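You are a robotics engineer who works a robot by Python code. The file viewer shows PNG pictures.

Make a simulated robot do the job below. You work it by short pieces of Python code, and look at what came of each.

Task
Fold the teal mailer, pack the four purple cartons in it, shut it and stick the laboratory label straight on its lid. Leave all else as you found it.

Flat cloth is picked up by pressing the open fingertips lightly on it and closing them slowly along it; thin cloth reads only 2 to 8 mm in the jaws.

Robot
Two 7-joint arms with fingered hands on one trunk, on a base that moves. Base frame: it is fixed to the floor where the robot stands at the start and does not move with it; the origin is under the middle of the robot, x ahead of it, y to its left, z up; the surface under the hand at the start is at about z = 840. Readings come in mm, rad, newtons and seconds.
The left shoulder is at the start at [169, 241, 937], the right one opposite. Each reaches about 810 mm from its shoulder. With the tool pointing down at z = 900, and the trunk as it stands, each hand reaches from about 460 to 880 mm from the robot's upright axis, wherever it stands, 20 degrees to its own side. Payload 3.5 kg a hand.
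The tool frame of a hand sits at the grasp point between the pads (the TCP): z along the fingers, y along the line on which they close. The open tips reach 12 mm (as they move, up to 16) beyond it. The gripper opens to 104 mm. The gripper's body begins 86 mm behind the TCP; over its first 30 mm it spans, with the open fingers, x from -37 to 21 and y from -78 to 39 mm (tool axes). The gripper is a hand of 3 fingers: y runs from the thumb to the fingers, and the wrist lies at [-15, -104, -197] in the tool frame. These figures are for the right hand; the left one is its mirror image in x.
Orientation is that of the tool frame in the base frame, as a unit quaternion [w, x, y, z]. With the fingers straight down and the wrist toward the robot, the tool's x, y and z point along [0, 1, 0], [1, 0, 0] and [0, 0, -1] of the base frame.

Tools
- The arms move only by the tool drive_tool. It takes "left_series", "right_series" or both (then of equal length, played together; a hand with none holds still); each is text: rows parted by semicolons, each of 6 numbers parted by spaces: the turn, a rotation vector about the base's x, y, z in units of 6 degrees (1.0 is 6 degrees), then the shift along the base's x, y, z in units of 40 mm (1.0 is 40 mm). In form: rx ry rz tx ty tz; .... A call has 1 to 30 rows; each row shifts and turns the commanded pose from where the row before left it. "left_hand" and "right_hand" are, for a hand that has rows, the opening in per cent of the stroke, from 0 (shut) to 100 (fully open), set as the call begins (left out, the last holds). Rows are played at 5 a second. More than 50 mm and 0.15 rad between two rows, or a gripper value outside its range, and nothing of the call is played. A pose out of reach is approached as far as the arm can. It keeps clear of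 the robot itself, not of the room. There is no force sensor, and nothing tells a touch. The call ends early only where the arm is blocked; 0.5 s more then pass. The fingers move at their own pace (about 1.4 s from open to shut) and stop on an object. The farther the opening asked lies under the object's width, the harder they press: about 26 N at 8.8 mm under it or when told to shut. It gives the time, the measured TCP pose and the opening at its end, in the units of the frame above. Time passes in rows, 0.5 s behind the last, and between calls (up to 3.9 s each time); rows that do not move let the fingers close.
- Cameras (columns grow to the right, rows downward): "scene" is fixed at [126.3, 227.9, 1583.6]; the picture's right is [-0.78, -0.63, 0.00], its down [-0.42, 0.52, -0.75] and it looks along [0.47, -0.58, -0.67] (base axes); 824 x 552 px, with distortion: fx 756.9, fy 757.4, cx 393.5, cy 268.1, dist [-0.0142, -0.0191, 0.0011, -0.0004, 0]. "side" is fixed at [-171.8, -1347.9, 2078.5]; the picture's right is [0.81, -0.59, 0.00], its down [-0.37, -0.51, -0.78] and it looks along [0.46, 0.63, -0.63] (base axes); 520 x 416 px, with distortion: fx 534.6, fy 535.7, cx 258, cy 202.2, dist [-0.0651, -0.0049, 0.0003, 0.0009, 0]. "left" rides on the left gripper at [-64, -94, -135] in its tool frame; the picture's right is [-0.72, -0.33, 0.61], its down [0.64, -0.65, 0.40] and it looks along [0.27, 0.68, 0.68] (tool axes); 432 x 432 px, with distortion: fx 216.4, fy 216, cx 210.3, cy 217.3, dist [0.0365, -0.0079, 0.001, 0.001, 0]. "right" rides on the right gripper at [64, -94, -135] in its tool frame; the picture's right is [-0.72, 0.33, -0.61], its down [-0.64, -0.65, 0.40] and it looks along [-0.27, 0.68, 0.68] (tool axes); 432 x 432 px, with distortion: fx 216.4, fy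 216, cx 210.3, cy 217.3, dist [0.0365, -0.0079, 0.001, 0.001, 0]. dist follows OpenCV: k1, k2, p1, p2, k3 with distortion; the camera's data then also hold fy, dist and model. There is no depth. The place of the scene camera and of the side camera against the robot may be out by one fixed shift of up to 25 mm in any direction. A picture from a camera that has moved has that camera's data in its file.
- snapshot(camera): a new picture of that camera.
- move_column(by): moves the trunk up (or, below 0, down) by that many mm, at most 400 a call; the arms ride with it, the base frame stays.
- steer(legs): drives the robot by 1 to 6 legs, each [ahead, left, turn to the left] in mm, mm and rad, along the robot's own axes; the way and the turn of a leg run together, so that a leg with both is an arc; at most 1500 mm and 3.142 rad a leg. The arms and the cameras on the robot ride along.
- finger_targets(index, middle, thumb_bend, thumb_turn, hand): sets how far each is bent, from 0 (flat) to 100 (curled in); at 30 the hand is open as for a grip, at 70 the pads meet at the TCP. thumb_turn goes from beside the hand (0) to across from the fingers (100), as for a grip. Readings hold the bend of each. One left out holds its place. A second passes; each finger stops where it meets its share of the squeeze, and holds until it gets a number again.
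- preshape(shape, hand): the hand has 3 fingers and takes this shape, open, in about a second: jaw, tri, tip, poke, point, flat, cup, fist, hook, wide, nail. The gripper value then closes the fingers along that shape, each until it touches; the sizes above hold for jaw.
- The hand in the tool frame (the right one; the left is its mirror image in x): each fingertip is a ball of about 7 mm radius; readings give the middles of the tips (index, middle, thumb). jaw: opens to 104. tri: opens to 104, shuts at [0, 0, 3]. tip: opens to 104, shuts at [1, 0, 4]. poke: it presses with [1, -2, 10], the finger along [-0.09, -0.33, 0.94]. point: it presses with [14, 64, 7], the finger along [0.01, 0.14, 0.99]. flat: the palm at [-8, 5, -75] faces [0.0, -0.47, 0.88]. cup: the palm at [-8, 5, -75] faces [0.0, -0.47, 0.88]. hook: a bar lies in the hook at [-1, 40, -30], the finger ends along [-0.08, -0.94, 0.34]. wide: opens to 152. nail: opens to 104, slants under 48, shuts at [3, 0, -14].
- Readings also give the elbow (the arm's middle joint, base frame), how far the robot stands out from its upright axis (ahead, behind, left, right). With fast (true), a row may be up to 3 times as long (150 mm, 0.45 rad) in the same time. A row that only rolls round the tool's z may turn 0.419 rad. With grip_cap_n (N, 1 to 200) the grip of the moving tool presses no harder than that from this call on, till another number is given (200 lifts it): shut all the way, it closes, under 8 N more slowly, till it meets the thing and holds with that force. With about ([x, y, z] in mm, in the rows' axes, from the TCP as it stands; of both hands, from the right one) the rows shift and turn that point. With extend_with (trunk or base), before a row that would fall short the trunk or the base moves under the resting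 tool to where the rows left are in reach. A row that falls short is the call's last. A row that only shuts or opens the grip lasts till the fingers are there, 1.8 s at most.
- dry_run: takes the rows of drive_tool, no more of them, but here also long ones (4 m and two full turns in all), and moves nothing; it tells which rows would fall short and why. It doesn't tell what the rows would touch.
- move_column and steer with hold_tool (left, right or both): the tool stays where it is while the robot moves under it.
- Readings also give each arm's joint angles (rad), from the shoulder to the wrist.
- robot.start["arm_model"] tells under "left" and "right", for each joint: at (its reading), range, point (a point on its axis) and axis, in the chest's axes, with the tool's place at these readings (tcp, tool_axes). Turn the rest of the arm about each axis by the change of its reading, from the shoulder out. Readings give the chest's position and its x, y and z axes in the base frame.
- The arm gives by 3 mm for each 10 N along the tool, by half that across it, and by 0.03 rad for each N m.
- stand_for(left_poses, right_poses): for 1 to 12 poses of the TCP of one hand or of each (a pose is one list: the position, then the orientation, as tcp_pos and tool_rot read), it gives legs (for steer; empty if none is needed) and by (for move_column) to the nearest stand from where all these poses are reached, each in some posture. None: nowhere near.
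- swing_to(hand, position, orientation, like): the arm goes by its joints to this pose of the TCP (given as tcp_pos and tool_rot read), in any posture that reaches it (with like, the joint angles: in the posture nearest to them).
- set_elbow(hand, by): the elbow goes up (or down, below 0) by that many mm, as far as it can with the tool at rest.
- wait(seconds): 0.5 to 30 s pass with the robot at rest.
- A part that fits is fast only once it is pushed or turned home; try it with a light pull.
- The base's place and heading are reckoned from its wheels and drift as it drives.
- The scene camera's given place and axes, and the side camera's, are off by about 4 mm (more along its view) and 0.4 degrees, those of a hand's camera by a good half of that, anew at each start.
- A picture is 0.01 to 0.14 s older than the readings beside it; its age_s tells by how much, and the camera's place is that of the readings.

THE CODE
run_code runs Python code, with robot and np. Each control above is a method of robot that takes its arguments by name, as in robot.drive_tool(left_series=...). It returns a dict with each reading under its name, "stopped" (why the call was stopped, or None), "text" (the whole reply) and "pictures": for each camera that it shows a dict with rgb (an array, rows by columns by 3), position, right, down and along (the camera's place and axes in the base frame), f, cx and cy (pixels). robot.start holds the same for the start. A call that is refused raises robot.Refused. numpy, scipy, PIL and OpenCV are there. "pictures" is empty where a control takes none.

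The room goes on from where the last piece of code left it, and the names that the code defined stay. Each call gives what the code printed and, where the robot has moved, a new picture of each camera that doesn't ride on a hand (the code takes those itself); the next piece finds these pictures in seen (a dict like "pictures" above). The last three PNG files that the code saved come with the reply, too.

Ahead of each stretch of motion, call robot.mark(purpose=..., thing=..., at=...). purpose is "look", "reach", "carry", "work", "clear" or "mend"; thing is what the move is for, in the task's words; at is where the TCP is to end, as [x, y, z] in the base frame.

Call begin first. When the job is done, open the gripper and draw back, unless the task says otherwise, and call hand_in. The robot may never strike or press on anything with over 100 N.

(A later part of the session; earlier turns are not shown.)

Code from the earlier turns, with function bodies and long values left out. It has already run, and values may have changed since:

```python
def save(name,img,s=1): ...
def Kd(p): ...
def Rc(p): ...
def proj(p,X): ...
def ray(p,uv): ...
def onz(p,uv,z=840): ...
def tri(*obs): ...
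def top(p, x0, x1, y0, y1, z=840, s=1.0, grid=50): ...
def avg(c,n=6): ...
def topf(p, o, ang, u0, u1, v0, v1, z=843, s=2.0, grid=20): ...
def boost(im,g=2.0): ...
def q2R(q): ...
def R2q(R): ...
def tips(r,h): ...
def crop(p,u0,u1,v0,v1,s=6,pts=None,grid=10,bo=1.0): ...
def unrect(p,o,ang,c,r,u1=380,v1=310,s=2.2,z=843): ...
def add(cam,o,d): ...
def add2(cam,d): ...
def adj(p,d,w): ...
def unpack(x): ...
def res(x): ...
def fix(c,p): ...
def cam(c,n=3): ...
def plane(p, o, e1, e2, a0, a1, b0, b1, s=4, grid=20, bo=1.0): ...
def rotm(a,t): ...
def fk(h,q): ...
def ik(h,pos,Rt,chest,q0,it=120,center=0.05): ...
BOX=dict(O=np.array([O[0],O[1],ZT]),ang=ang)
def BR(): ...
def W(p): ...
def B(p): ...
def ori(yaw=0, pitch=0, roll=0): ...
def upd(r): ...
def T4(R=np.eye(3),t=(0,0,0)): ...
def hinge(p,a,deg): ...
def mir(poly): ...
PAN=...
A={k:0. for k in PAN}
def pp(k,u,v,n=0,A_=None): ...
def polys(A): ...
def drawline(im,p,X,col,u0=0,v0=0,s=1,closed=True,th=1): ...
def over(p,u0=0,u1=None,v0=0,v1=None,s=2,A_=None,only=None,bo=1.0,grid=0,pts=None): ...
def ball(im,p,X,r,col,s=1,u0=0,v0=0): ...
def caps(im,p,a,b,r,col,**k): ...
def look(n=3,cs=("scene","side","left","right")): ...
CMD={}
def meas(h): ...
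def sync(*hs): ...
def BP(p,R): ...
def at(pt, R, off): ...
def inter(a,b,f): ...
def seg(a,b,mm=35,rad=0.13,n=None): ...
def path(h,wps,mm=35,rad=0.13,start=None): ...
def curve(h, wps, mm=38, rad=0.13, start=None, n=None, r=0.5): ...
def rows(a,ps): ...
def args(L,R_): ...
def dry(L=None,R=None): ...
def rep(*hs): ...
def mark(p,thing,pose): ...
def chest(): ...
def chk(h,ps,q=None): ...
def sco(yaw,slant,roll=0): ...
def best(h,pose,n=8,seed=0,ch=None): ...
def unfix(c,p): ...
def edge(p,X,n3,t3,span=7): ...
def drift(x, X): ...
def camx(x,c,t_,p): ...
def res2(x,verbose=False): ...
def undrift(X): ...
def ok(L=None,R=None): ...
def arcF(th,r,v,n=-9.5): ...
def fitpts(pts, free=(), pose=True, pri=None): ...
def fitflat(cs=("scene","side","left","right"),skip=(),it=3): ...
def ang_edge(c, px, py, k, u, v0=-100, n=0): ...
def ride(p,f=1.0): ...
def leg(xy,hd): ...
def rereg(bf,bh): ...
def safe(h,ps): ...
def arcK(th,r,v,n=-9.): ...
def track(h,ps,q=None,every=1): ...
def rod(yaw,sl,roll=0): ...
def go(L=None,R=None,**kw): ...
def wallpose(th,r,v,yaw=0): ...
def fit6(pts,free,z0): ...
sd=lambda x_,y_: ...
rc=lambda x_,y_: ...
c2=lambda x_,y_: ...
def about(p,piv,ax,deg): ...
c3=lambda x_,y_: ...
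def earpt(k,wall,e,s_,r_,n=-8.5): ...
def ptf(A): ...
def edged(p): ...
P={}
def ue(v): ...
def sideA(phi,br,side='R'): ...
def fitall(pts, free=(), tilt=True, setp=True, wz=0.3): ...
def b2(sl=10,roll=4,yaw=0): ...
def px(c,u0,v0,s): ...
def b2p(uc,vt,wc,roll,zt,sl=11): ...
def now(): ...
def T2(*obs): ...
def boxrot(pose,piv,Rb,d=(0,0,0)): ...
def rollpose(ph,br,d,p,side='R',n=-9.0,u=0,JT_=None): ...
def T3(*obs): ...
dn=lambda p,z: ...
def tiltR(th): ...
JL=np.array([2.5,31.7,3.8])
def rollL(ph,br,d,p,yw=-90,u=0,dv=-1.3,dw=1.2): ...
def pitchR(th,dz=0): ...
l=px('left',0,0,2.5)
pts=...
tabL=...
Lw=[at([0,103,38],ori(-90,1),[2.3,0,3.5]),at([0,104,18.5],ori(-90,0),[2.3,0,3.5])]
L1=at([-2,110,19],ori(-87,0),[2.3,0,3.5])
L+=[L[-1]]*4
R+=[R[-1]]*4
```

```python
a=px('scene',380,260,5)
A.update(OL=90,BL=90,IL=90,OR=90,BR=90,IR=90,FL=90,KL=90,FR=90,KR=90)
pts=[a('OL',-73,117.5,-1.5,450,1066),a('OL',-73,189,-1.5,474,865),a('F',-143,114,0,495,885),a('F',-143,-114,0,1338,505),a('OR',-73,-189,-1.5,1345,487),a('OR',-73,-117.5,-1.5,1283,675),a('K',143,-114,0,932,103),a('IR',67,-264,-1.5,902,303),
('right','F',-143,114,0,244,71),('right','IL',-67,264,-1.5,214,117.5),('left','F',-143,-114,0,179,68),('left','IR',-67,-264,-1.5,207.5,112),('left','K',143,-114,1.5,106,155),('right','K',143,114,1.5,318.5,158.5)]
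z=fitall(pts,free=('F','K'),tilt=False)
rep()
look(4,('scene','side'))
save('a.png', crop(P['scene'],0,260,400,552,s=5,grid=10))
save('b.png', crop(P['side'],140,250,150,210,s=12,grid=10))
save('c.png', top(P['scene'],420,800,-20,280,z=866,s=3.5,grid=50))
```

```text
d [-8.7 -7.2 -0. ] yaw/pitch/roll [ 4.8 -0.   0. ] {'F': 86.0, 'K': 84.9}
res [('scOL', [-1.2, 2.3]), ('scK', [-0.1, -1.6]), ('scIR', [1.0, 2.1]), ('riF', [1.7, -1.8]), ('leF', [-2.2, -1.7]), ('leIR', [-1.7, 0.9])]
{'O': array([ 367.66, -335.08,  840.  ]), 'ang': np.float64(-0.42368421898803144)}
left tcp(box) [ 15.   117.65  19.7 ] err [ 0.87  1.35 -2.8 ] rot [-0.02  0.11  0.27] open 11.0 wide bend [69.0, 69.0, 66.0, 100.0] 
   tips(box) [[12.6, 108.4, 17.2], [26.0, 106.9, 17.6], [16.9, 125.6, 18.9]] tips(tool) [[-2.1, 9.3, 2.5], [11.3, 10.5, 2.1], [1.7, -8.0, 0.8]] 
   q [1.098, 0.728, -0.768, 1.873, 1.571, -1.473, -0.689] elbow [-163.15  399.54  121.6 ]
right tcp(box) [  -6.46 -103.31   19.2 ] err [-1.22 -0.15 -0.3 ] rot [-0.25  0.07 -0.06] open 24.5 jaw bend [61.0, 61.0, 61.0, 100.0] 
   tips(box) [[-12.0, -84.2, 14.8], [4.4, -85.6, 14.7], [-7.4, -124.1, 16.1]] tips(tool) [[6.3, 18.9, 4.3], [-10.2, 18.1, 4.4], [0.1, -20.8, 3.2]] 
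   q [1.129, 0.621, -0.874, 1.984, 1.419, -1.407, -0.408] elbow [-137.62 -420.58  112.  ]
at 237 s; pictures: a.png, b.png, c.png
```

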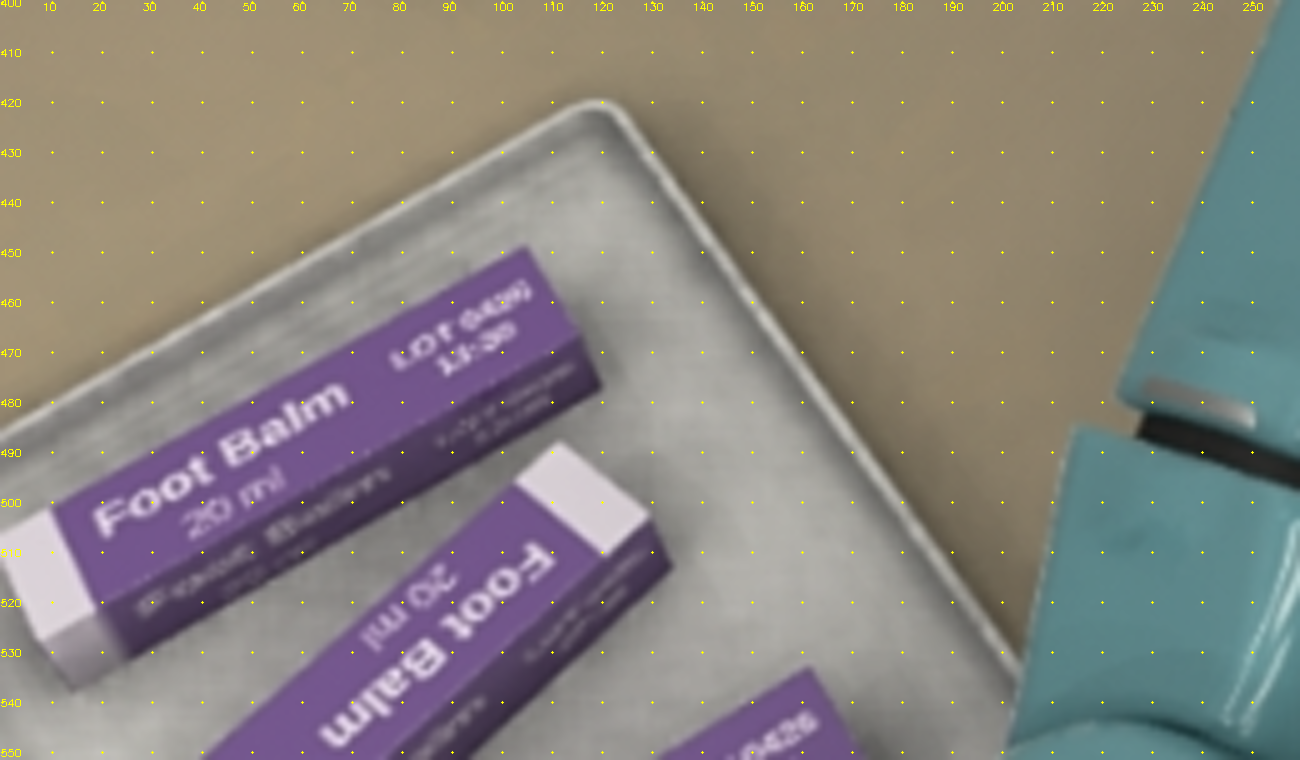

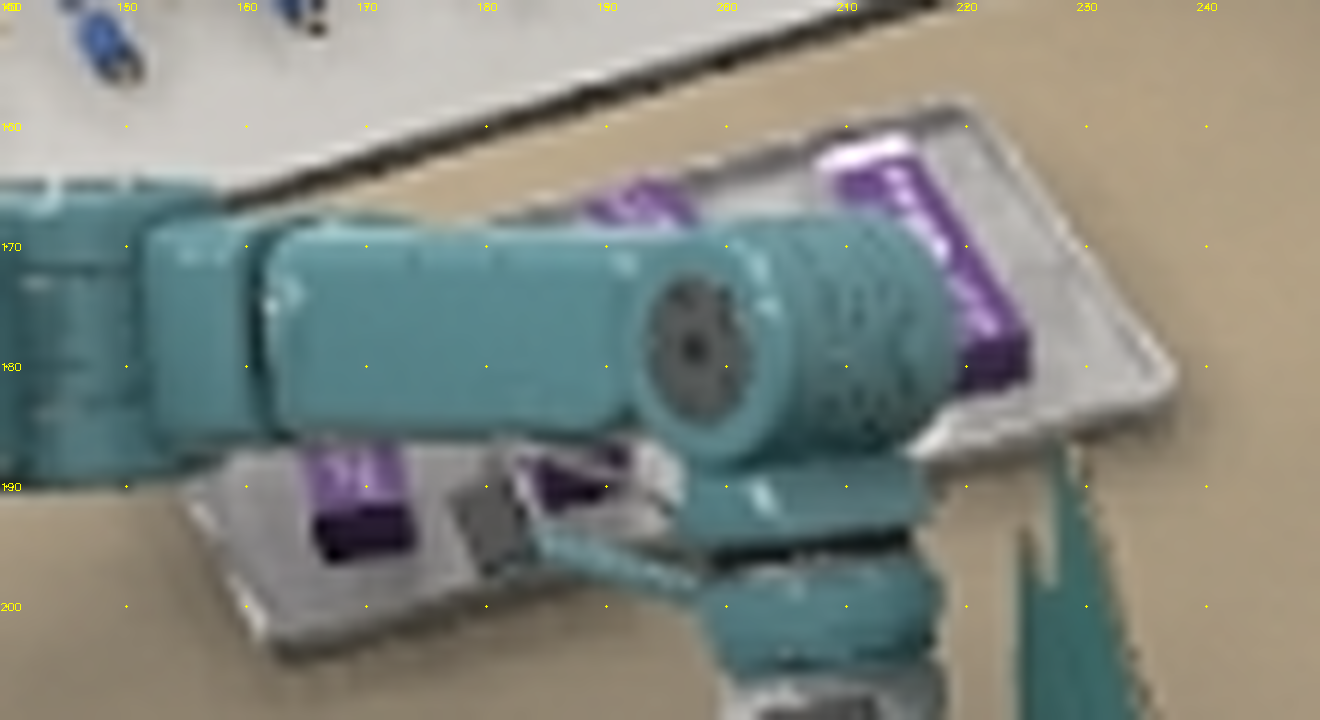

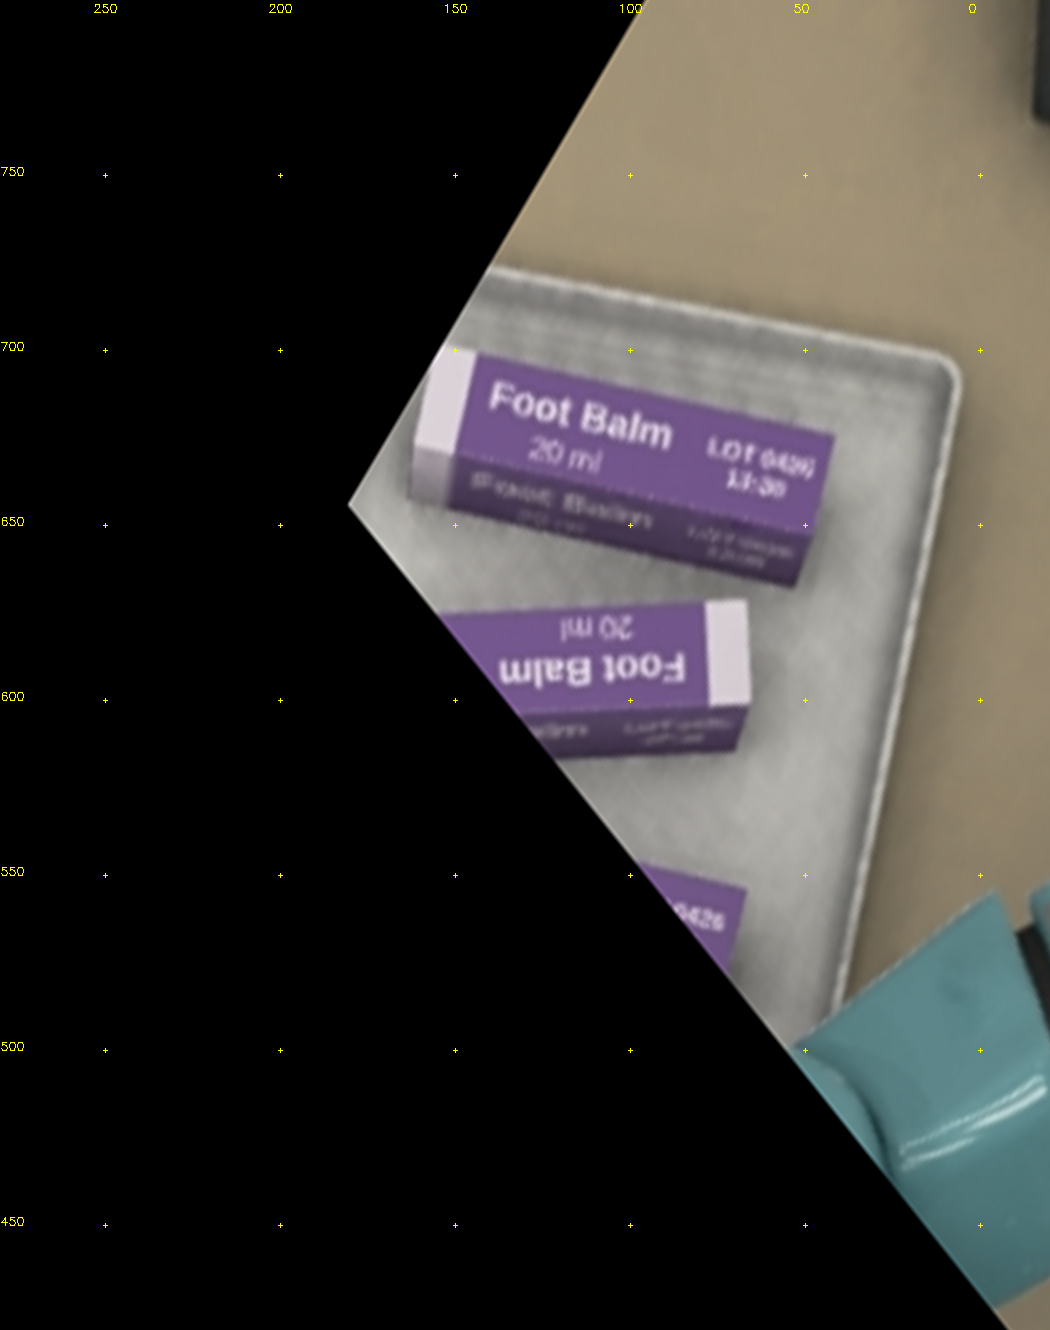

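```python
def sh(p,d): return (p[0]+BR()@np.array(d,float),p[1])
R1=at([-4,-112.5,16.5],ori(90,0),[-2.3,0,3.5])
R=curve('right',[R1],n=3); R+=[R[-1]]*1
Lc=CMD['left']
L=[sh(Lc,(0,0,z)) for z in(-1,-2,-2.5,-1)]
ts=[.06,.18,.36,.56,.76,.92,1]
R+=[sh(R1,(95*t,0,1.0)) for t in ts]; L+=[sh(Lc,(95*t,0,0.5)) for t in ts]
mark('carry','teal mailer',R[-1])
go(L,R,rh=0)
BOX['O']=W([95,0,0])
look(2,('scene','left','right'))
save('a.png', over(P['scene'],300,680,200,500,s=3.5))
save('b.png', over(P['right'],s=2.5))
save('c.png', over(P['left'],s=2.5))
```

```text
t 240.0 ["left joints allow a turn about the tool's z of: [1.92, -3.84]", "right joints allow a turn about the tool's z of: [3.84, -2.094]"]
left tcp(box) [108.5 117.8  22.8] err [-0.62  1.5  -0.2 ] rot [-0.04  0.22  0.16] open 10.6 wide bend [69.0, 69.0, 66.0, 100.0] 
   tips(box) [[107.3, 108.4, 20.2], [119.5, 107.3, 20.5], [110.1, 125.5, 21.8]] tips(tool) [[-0.9, 9.4, 2.6], [11.3, 10.2, 2.3], [1.4, -7.7, 1.0]] 
   q [1.276, 0.522, -0.805, 1.374, 1.55, -1.543, -0.941] elbow [-111.06  347.77  141.4 ]
right tcp(box) [  87.9  -113.08   21.5 ] err [-0.8  -0.58  0.5 ] rot [-0.16  0.2   0.26] open 4.3 jaw bend [68.0, 68.0, 69.0, 100.0] 
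   tips(box) [[82.8, -103.6, 17.4], [98.1, -103.2, 17.3], [87.9, -121.1, 20.2]] tips(tool) [[5.0, 9.5, 4.1], [-10.3, 9.8, 4.1], [0.0, -8.0, 1.3]] 
   q [1.264, 0.476, -0.869, 1.515, 1.491, -1.461, -0.738] elbow [-103.45 -384.22  134.4 ]
at 240 s; pictures: scene, side, a.png, b.png, c.png
```

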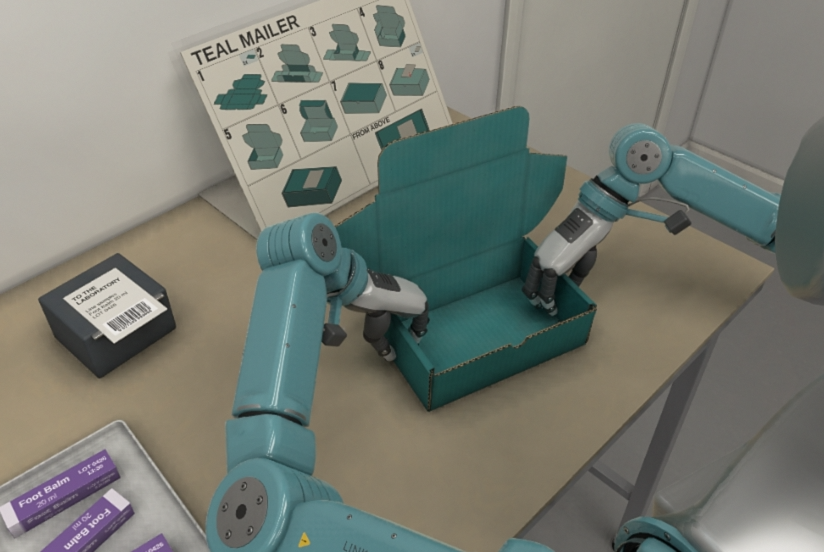

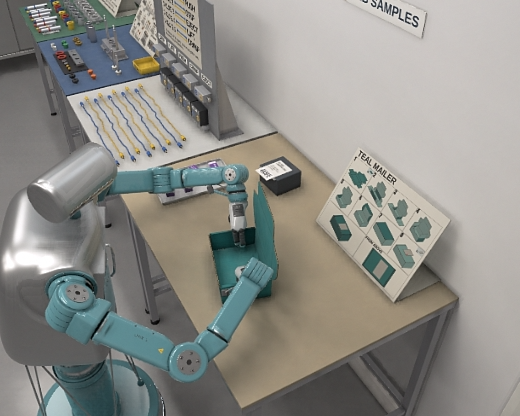

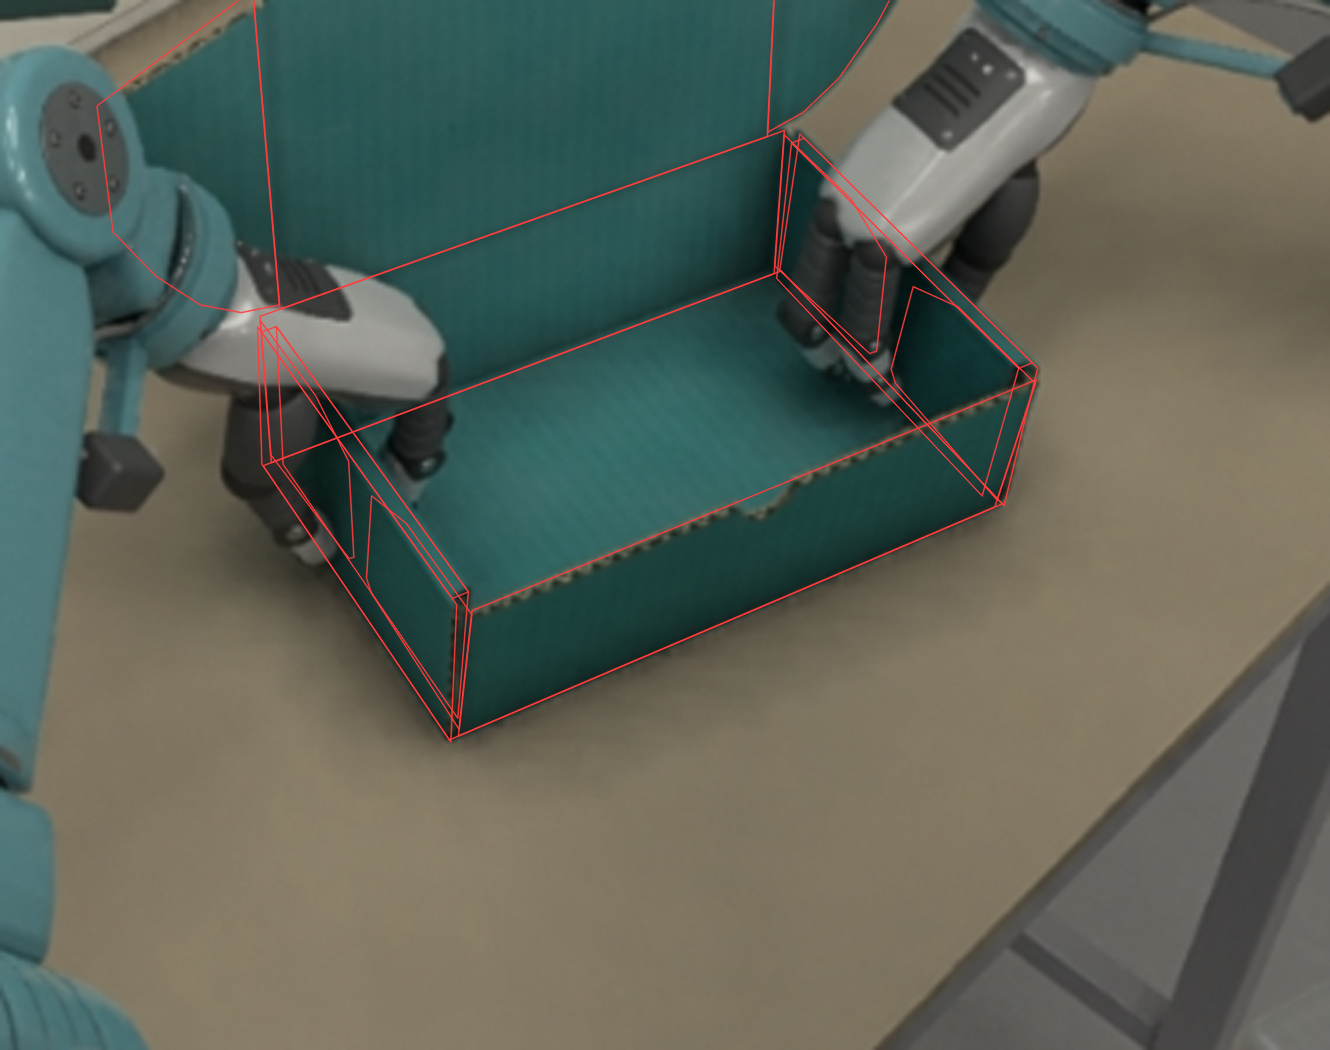

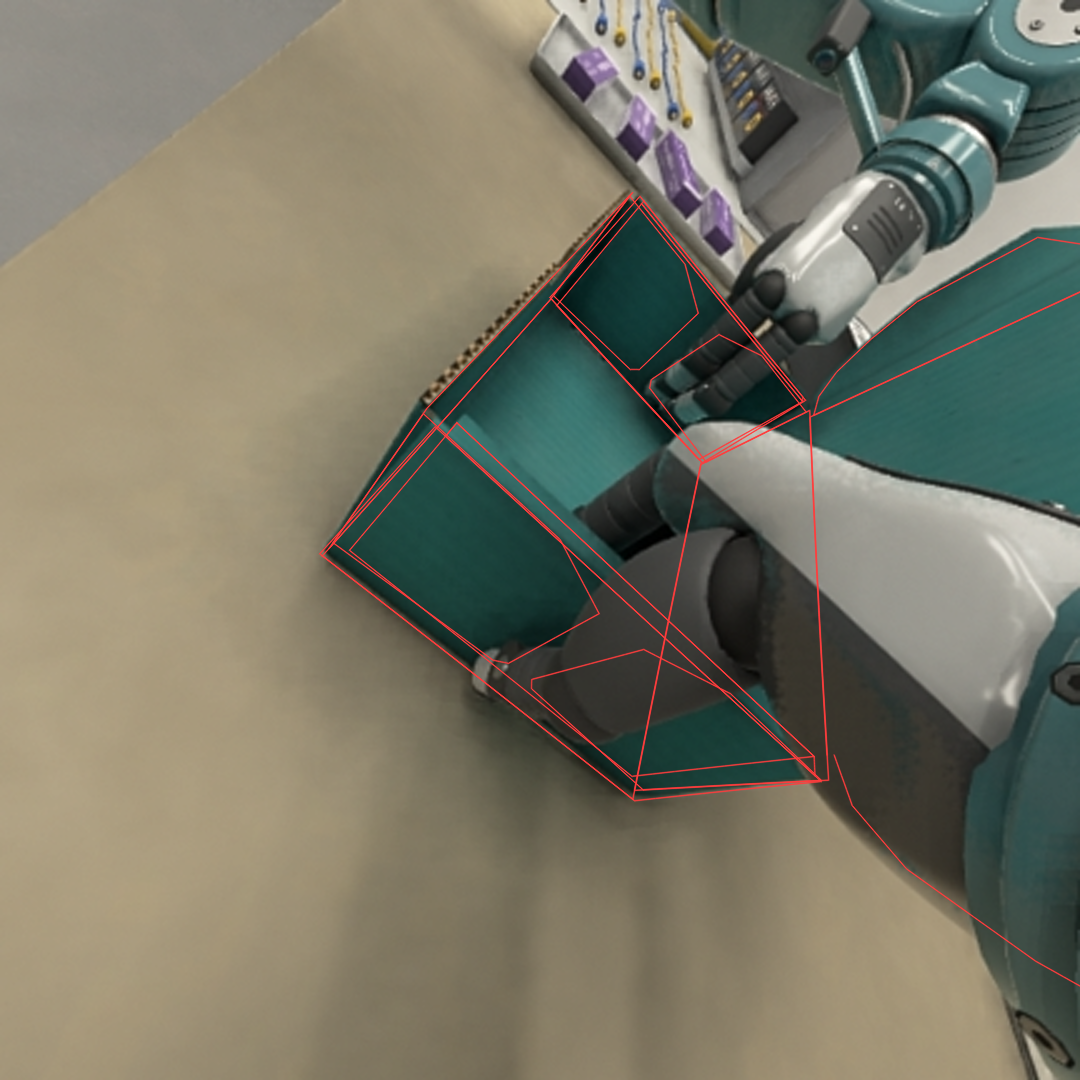

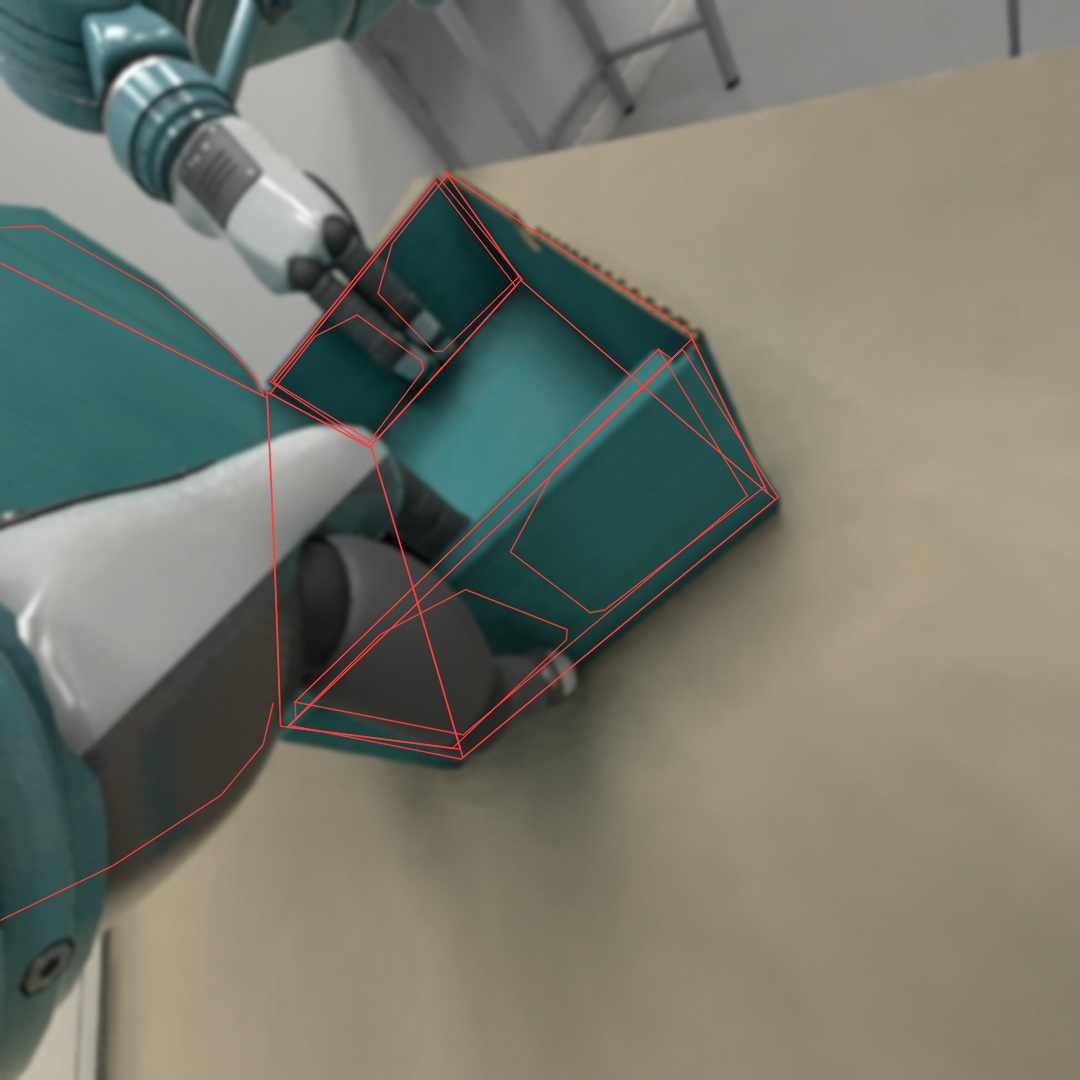

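```python
BOX['O']=W([0,2.1,0])
Lc=CMD['left']; Rc_=CMD['right']
Lu=at([6,116,90],ori(-90,0),[2.3,0,3.5]); Ru=at([-2,-116,90],ori(90,0),[-2.3,0,3.5])
L=[Lc]*2+curve('left',[sh(Lc,(0,-2,40)),Lu],n=4); R=[Rc_]*2+curve('right',[sh(Rc_,(0,0,40)),Ru],n=4)
mark('clear','side walls of the teal mailer',Ru)
go(L,R,lh=18,rh=26,quiet=True)
Lq=[at([4,117,w],ori(-90,0),[2.3,0,3.5]) for w in(90,89,86,83,80.5,79,78.5,78.5)]
Rq=[at([-1,-117,w],ori(90,0),[-2.3,0,3.5]) for w in(90,89,86,83,80,78,77.5,77.5)]
mark('work','side walls of the teal mailer',Rq[-1])
go(Lq,Rq,lh=3,rh=4)
look(3,('scene','left','right'))
save('a.png', crop(P['scene'],350,640,200,430,s=5,bo=1.5,grid=0))
save('b.png', crop(P['right'],0,432,0,432,s=2.5,grid=0))
save('c.png', crop(P['left'],0,432,0,432,s=2.5,grid=0))
```

```text
t 244.6 ["left joints allow a turn about the tool's z of: [1.92, -4.014]", "right joints allow a turn about the tool's z of: [3.84, -1.92]"]
left tcp(box) [  1.06 119.2   84.4 ] err [-0.64  2.2   2.4 ] rot [-0.2  -0.16  0.15] open 3.9 wide bend [70.0, 68.0, 69.0, 100.0] 
   tips(box) [[-6.3, 111.8, 81.1], [11.8, 110.3, 81.1], [1.0, 128.6, 81.6]] tips(tool) [[-7.4, 7.4, 3.3], [10.7, 8.9, 3.4], [0.0, -9.4, 2.8]] 
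   q [1.367, 0.562, -0.78, 1.471, 1.611, -1.606, -0.794] elbow [-200.43  354.35  170.8 ]
right tcp(box) [  -4.14 -117.36   85.6 ] err [-0.84 -0.36  4.6 ] rot [ 0.05 -0.22  0.15] open 4.1 jaw bend [70.0, 70.0, 68.0, 100.0] 
   tips(box) [[-9.9, -109.3, 82.1], [6.8, -110.0, 83.1], [-4.2, -127.4, 82.6]] tips(tool) [[5.7, 8.1, 3.5], [-11.0, 7.3, 2.5], [0.1, -10.0, 3.0]] 
   q [1.379, 0.461, -0.824, 1.508, 1.546, -1.56, -0.67] elbow [-184.11 -382.6   162.6 ]
at 245 s; pictures: scene, side, a.png, b.png, c.png
```

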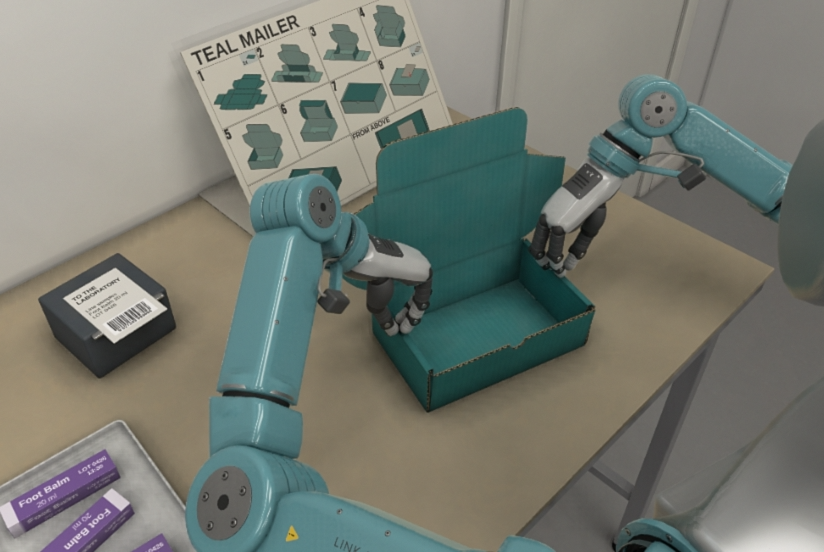

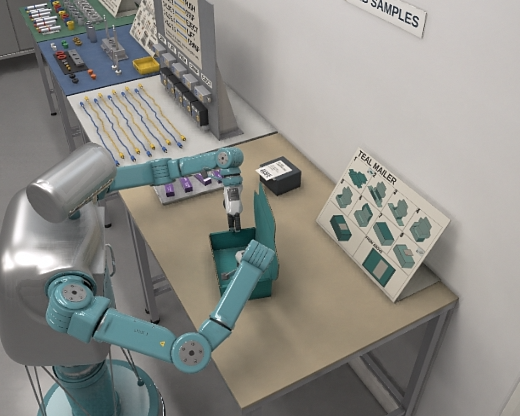

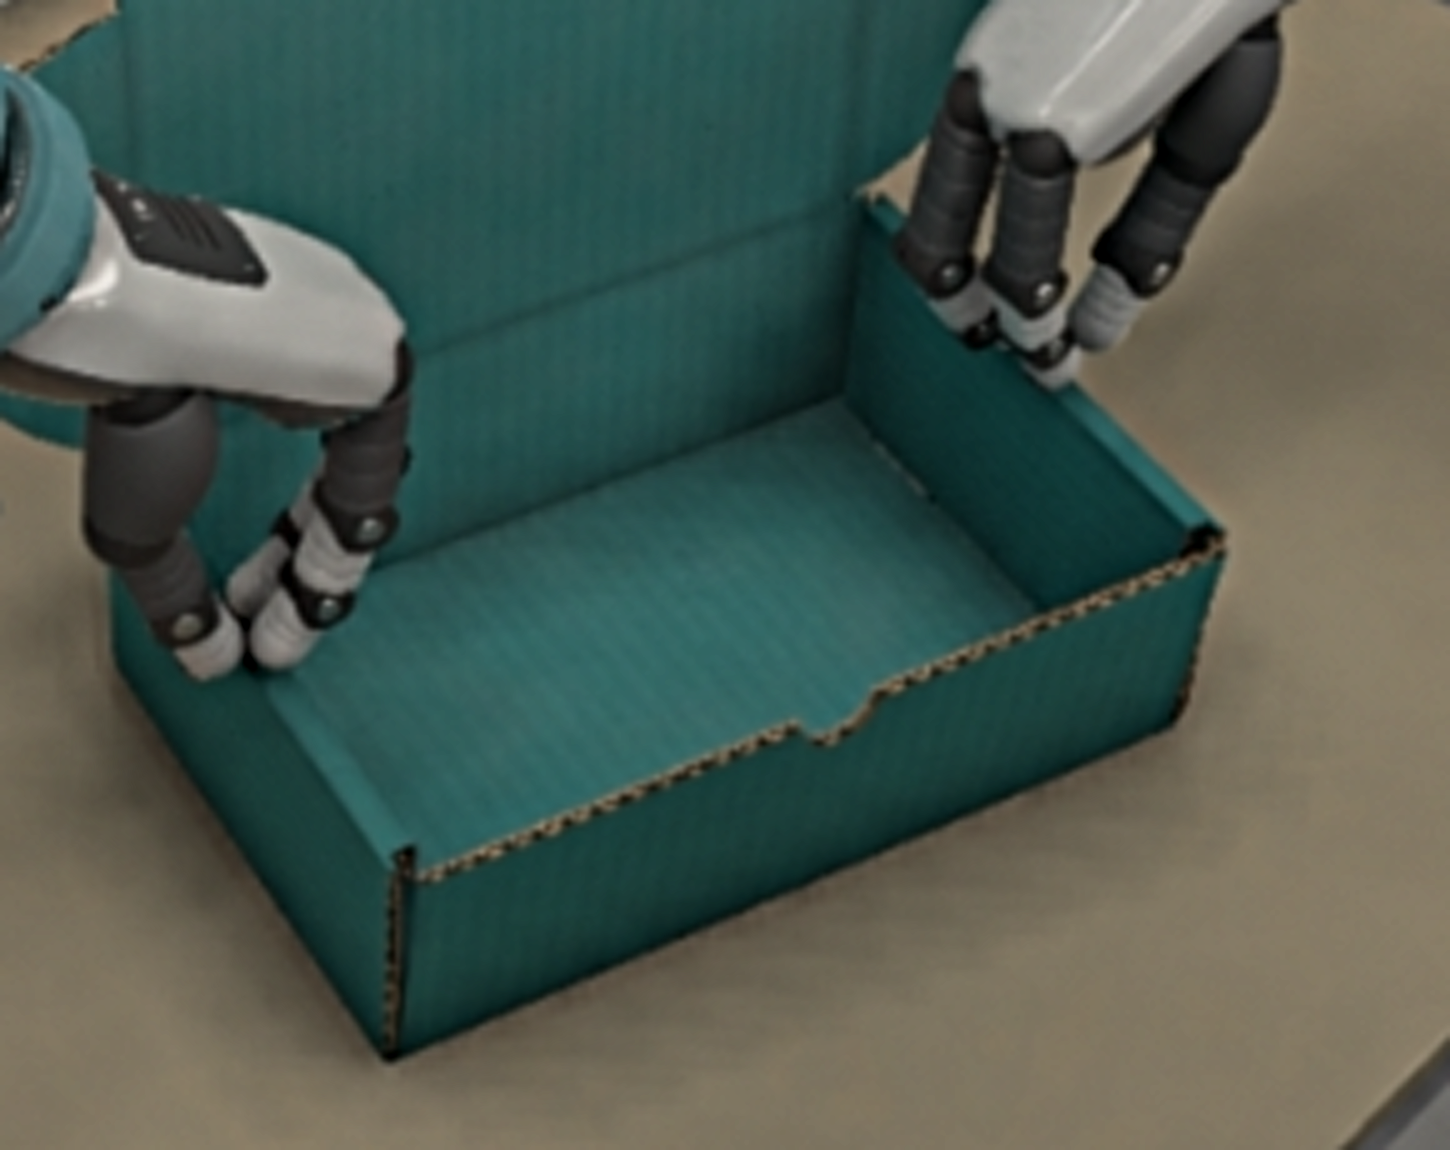

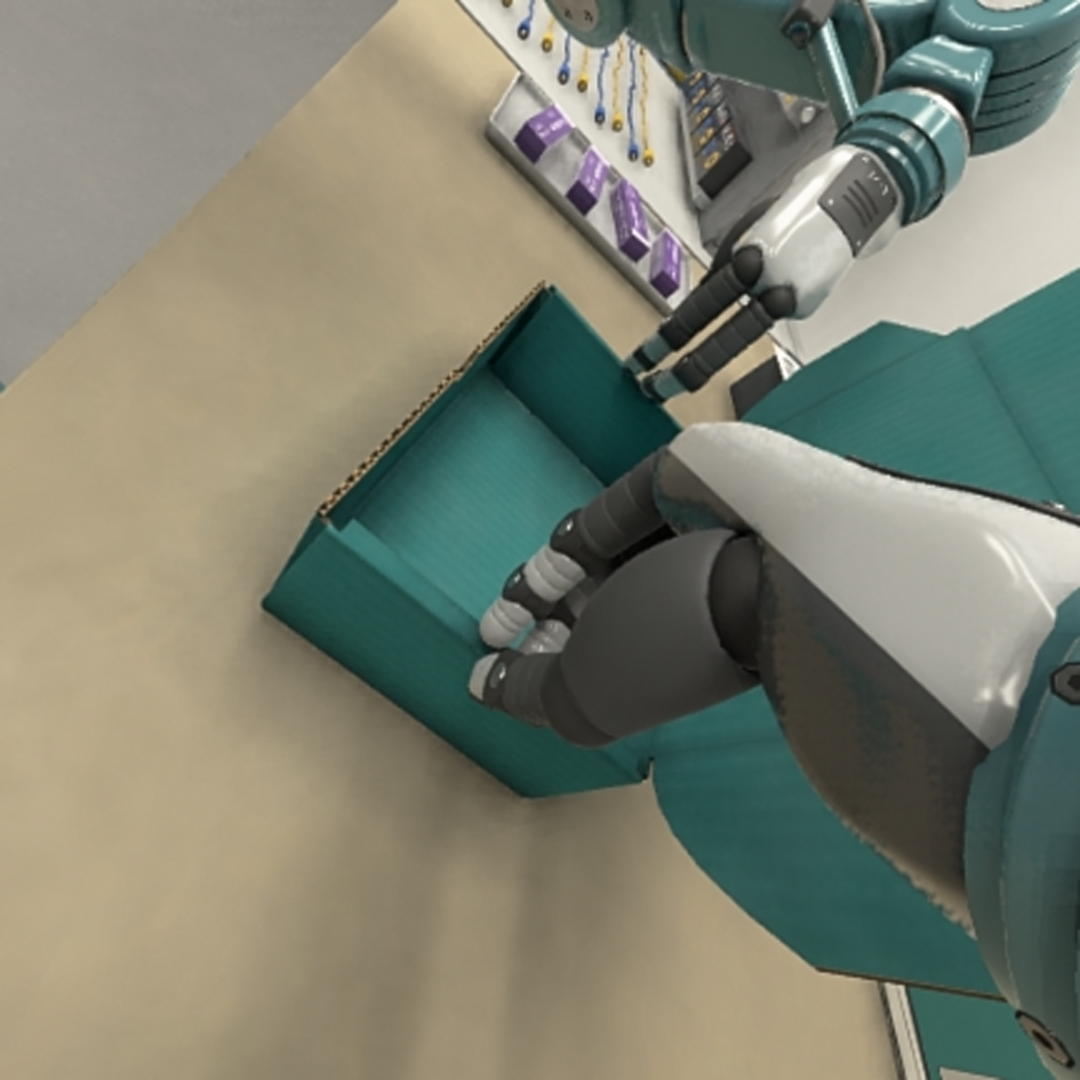

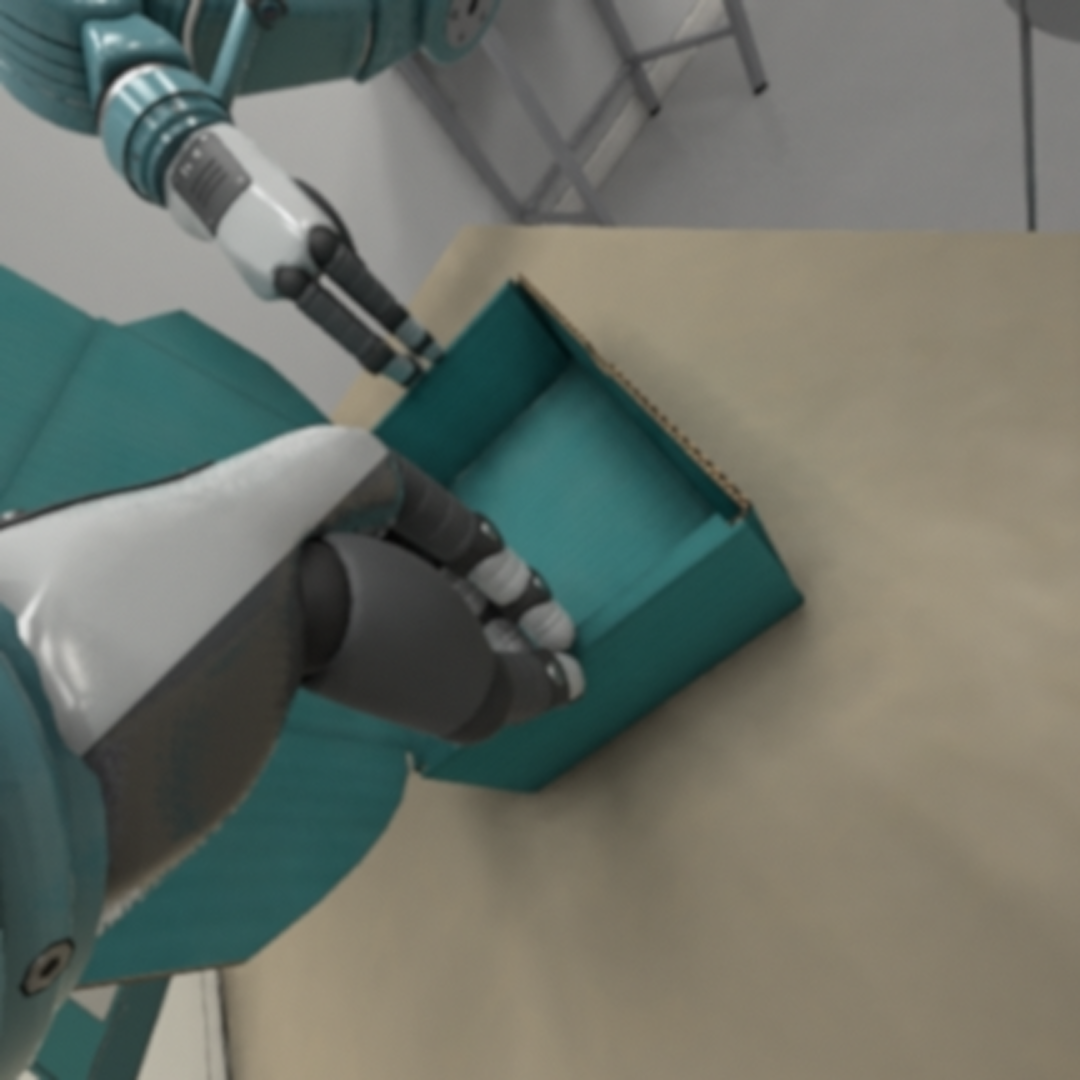

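```python
import inspect
print(BOX, A)
rep('left','right')
print(PAN)
```

```text
{'O': array([ 455.13, -372.22,  840.  ]), 'ang': np.float64(-0.42368421898803144)} {'base': 0.0, 'F': 86.01079135492486, 'K': 84.94225812957667, 'FL': 90, 'FR': 90, 'KL': 90, 'KR': 90, 'lid': -1.4923147304531268, 'DL': 6.1636623131225345, 'DR': 2.3846481077116106, 'tuck': 0.0, 'OL': 90, 'BL': 90, 'IL': 90, 'OR': 90, 'BR': 90, 'IR': 90}
left tcp(box) [  1.06 119.2   84.4 ] err [-0.64  2.2   2.4 ] rot [-0.2  -0.16  0.15] open 3.9 wide bend [70.0, 68.0, 69.0, 100.0] 
   tips(box) [[-6.3, 111.8, 81.1], [11.8, 110.3, 81.1], [1.0, 128.6, 81.6]] tips(tool) [[-7.4, 7.4, 3.3], [10.7, 8.9, 3.4], [0.0, -9.4, 2.8]] 
   q [1.367, 0.562, -0.78, 1.471, 1.611, -1.606, -0.794] elbow [-200.43  354.35  170.8 ]
right tcp(box) [  -4.14 -117.36   85.6 ] err [-0.84 -0.36  4.6 ] rot [ 0.05 -0.22  0.15] open 4.1 jaw bend [70.0, 70.0, 68.0, 100.0] 
   tips(box) [[-9.9, -109.3, 82.1], [6.8, -110.0, 83.1], [-4.2, -127.4, 82.6]] tips(tool) [[5.7, 8.1, 3.5], [-11.0, 7.3, 2.5], [0.1, -10.0, 3.0]] 
   q [1.379, 0.461, -0.824, 1.508, 1.546, -1.56, -0.67] elbow [-184.11 -382.6   162.6 ]
{'base': (None, None, None, [(-72, -117.5), (72, -117.5), (72, 117.5), (-72, 117.5)]), 'F': ('base', (-72, 0), (0, 1, 0), [(-72, -114), (-143, -114), (-143, 114), (-72, 114)]), 'K': ('base', (72, 0), (0, -1, 0), [(72, -114), (143, -114), (143, 114), (72, 114)]), 'FL': ('F', (0, 114), (1, 0, 0), [(-76, 114), (-76, 178), (-80, 182), (-126, 182), (-138, 158), (-141, 114)]), 'FR': ('F', (0, -114), (-1, 0, 0), [(-76, -114), (-76, -178), (-80, -182), (-126, -182), (-138, -158), (-141, -114)]), 'KL': ('K', (0, 114), (1, 0, 0), [(76, 114), (76, 178), (80, 182), (126, 182), (138, 158), (141, 114)]), 'KR': ('K', (0, -114), (-1, 0, 0), [(76, -114), (76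, -178), (80, -182), (126, -182), (138, -158), (141, -114)]), 'lid': ('K', (143, 0), (0, -1, 0), [(143, -106), (284, -106), (284, 106), (143, 106)]), 'DL': ('lid', (0, 106), (1, 0, 0), [(145, 106), (149, 122), (160, 138), (180, 154), (205, 168), (256, 168), (277, 106)]), 'DR': ('lid', (0, -106), (-1, 0, 0), [(145, -106), (149, -122), (160, -138), (180, -154), (205, -168), (256, -168), (277, -106)]), 'tuck': ('lid', (284, 0), (0, -1, 0), [(284, -101), (332, -101), (344, -96), (349, -85), (349, 85), (344, 96), (332, 101), (284, 101)]), 'OL': ('base', (0, 117.5), (1, 0, 0), [(-73, 117.5), (73, 117.5), (73, 189), (-73, 189)]), 'BL': ('OL', (0, 189), (1, 0, 0), [(-70, 189), (70, 189), (70, 195), (-70, 195)]), 'IL': ('BL', (0, 195), (1, 0, 0), [(-70, 195), (70, 195), (67, 264), (-67, 264)]), 'OR': ('base', (0, -117.5), (-1, 0, 0), [(-73, -117.5), (73, -117.5), (73, -189), (-73, -189)]), 'BR': ('OR', (0, -189), (-1, 0, 0), [(-70, -189), (70, -189), (70, -195), (-70, -195)]), 'IR': ('BR', (0, -195), (-1, 0, 0), [(-70, -195), (70, -195), (67, -264), (-67, -264)])}
at 245 s; pictures: none, as the robot has not moved
```

```python
look(3)
save('a.png', over(P['scene'],s=2))
save('b.png', crop(P['side'],100,420,60,330,s=4,grid=20))
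save('c.png', np.hstack([P['left']['rgb'],P['right']['rgb']]).astype(np.uint8),2)
import dis
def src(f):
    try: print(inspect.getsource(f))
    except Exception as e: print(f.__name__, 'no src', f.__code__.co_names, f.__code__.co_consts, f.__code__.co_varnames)
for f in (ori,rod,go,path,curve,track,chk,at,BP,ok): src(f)
```

```text
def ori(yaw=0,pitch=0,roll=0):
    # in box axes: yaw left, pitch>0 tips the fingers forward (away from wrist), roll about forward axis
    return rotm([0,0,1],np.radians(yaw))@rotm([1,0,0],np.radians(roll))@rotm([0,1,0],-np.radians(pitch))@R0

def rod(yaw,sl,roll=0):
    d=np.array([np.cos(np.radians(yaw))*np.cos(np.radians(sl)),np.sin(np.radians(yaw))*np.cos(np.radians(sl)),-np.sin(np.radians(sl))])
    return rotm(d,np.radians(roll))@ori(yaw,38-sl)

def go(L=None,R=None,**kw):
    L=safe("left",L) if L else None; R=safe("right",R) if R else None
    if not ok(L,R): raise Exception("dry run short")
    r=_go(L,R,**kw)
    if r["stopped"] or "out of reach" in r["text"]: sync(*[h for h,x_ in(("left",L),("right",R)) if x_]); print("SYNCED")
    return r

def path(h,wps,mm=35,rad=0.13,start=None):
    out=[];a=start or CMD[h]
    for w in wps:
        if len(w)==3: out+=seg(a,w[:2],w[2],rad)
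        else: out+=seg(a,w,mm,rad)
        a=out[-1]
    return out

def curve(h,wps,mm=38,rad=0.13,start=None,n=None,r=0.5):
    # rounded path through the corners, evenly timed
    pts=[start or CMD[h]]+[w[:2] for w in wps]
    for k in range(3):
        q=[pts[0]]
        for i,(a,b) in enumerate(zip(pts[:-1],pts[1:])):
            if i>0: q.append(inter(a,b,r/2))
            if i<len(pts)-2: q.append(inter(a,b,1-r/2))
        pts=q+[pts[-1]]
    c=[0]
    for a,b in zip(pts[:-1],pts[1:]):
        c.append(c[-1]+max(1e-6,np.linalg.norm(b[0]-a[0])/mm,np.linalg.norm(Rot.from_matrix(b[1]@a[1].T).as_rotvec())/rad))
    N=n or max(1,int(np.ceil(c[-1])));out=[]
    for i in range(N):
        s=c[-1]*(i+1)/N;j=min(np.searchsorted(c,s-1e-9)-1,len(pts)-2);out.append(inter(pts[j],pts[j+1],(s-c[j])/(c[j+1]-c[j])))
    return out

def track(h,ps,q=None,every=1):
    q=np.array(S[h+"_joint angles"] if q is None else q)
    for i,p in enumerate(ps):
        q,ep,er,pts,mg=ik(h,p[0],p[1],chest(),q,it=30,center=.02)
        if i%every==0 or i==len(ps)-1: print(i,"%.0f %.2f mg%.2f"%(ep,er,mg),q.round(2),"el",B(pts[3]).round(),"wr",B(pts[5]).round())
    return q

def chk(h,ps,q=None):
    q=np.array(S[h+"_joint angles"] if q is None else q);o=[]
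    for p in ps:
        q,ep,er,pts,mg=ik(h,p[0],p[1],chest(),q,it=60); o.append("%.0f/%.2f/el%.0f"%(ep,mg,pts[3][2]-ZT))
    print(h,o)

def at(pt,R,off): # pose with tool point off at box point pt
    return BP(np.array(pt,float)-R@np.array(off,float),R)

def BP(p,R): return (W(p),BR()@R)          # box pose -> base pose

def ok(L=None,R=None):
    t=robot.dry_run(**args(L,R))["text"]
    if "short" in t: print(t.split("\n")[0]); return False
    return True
at 245 s; pictures: a.png, b.png, c.png
```

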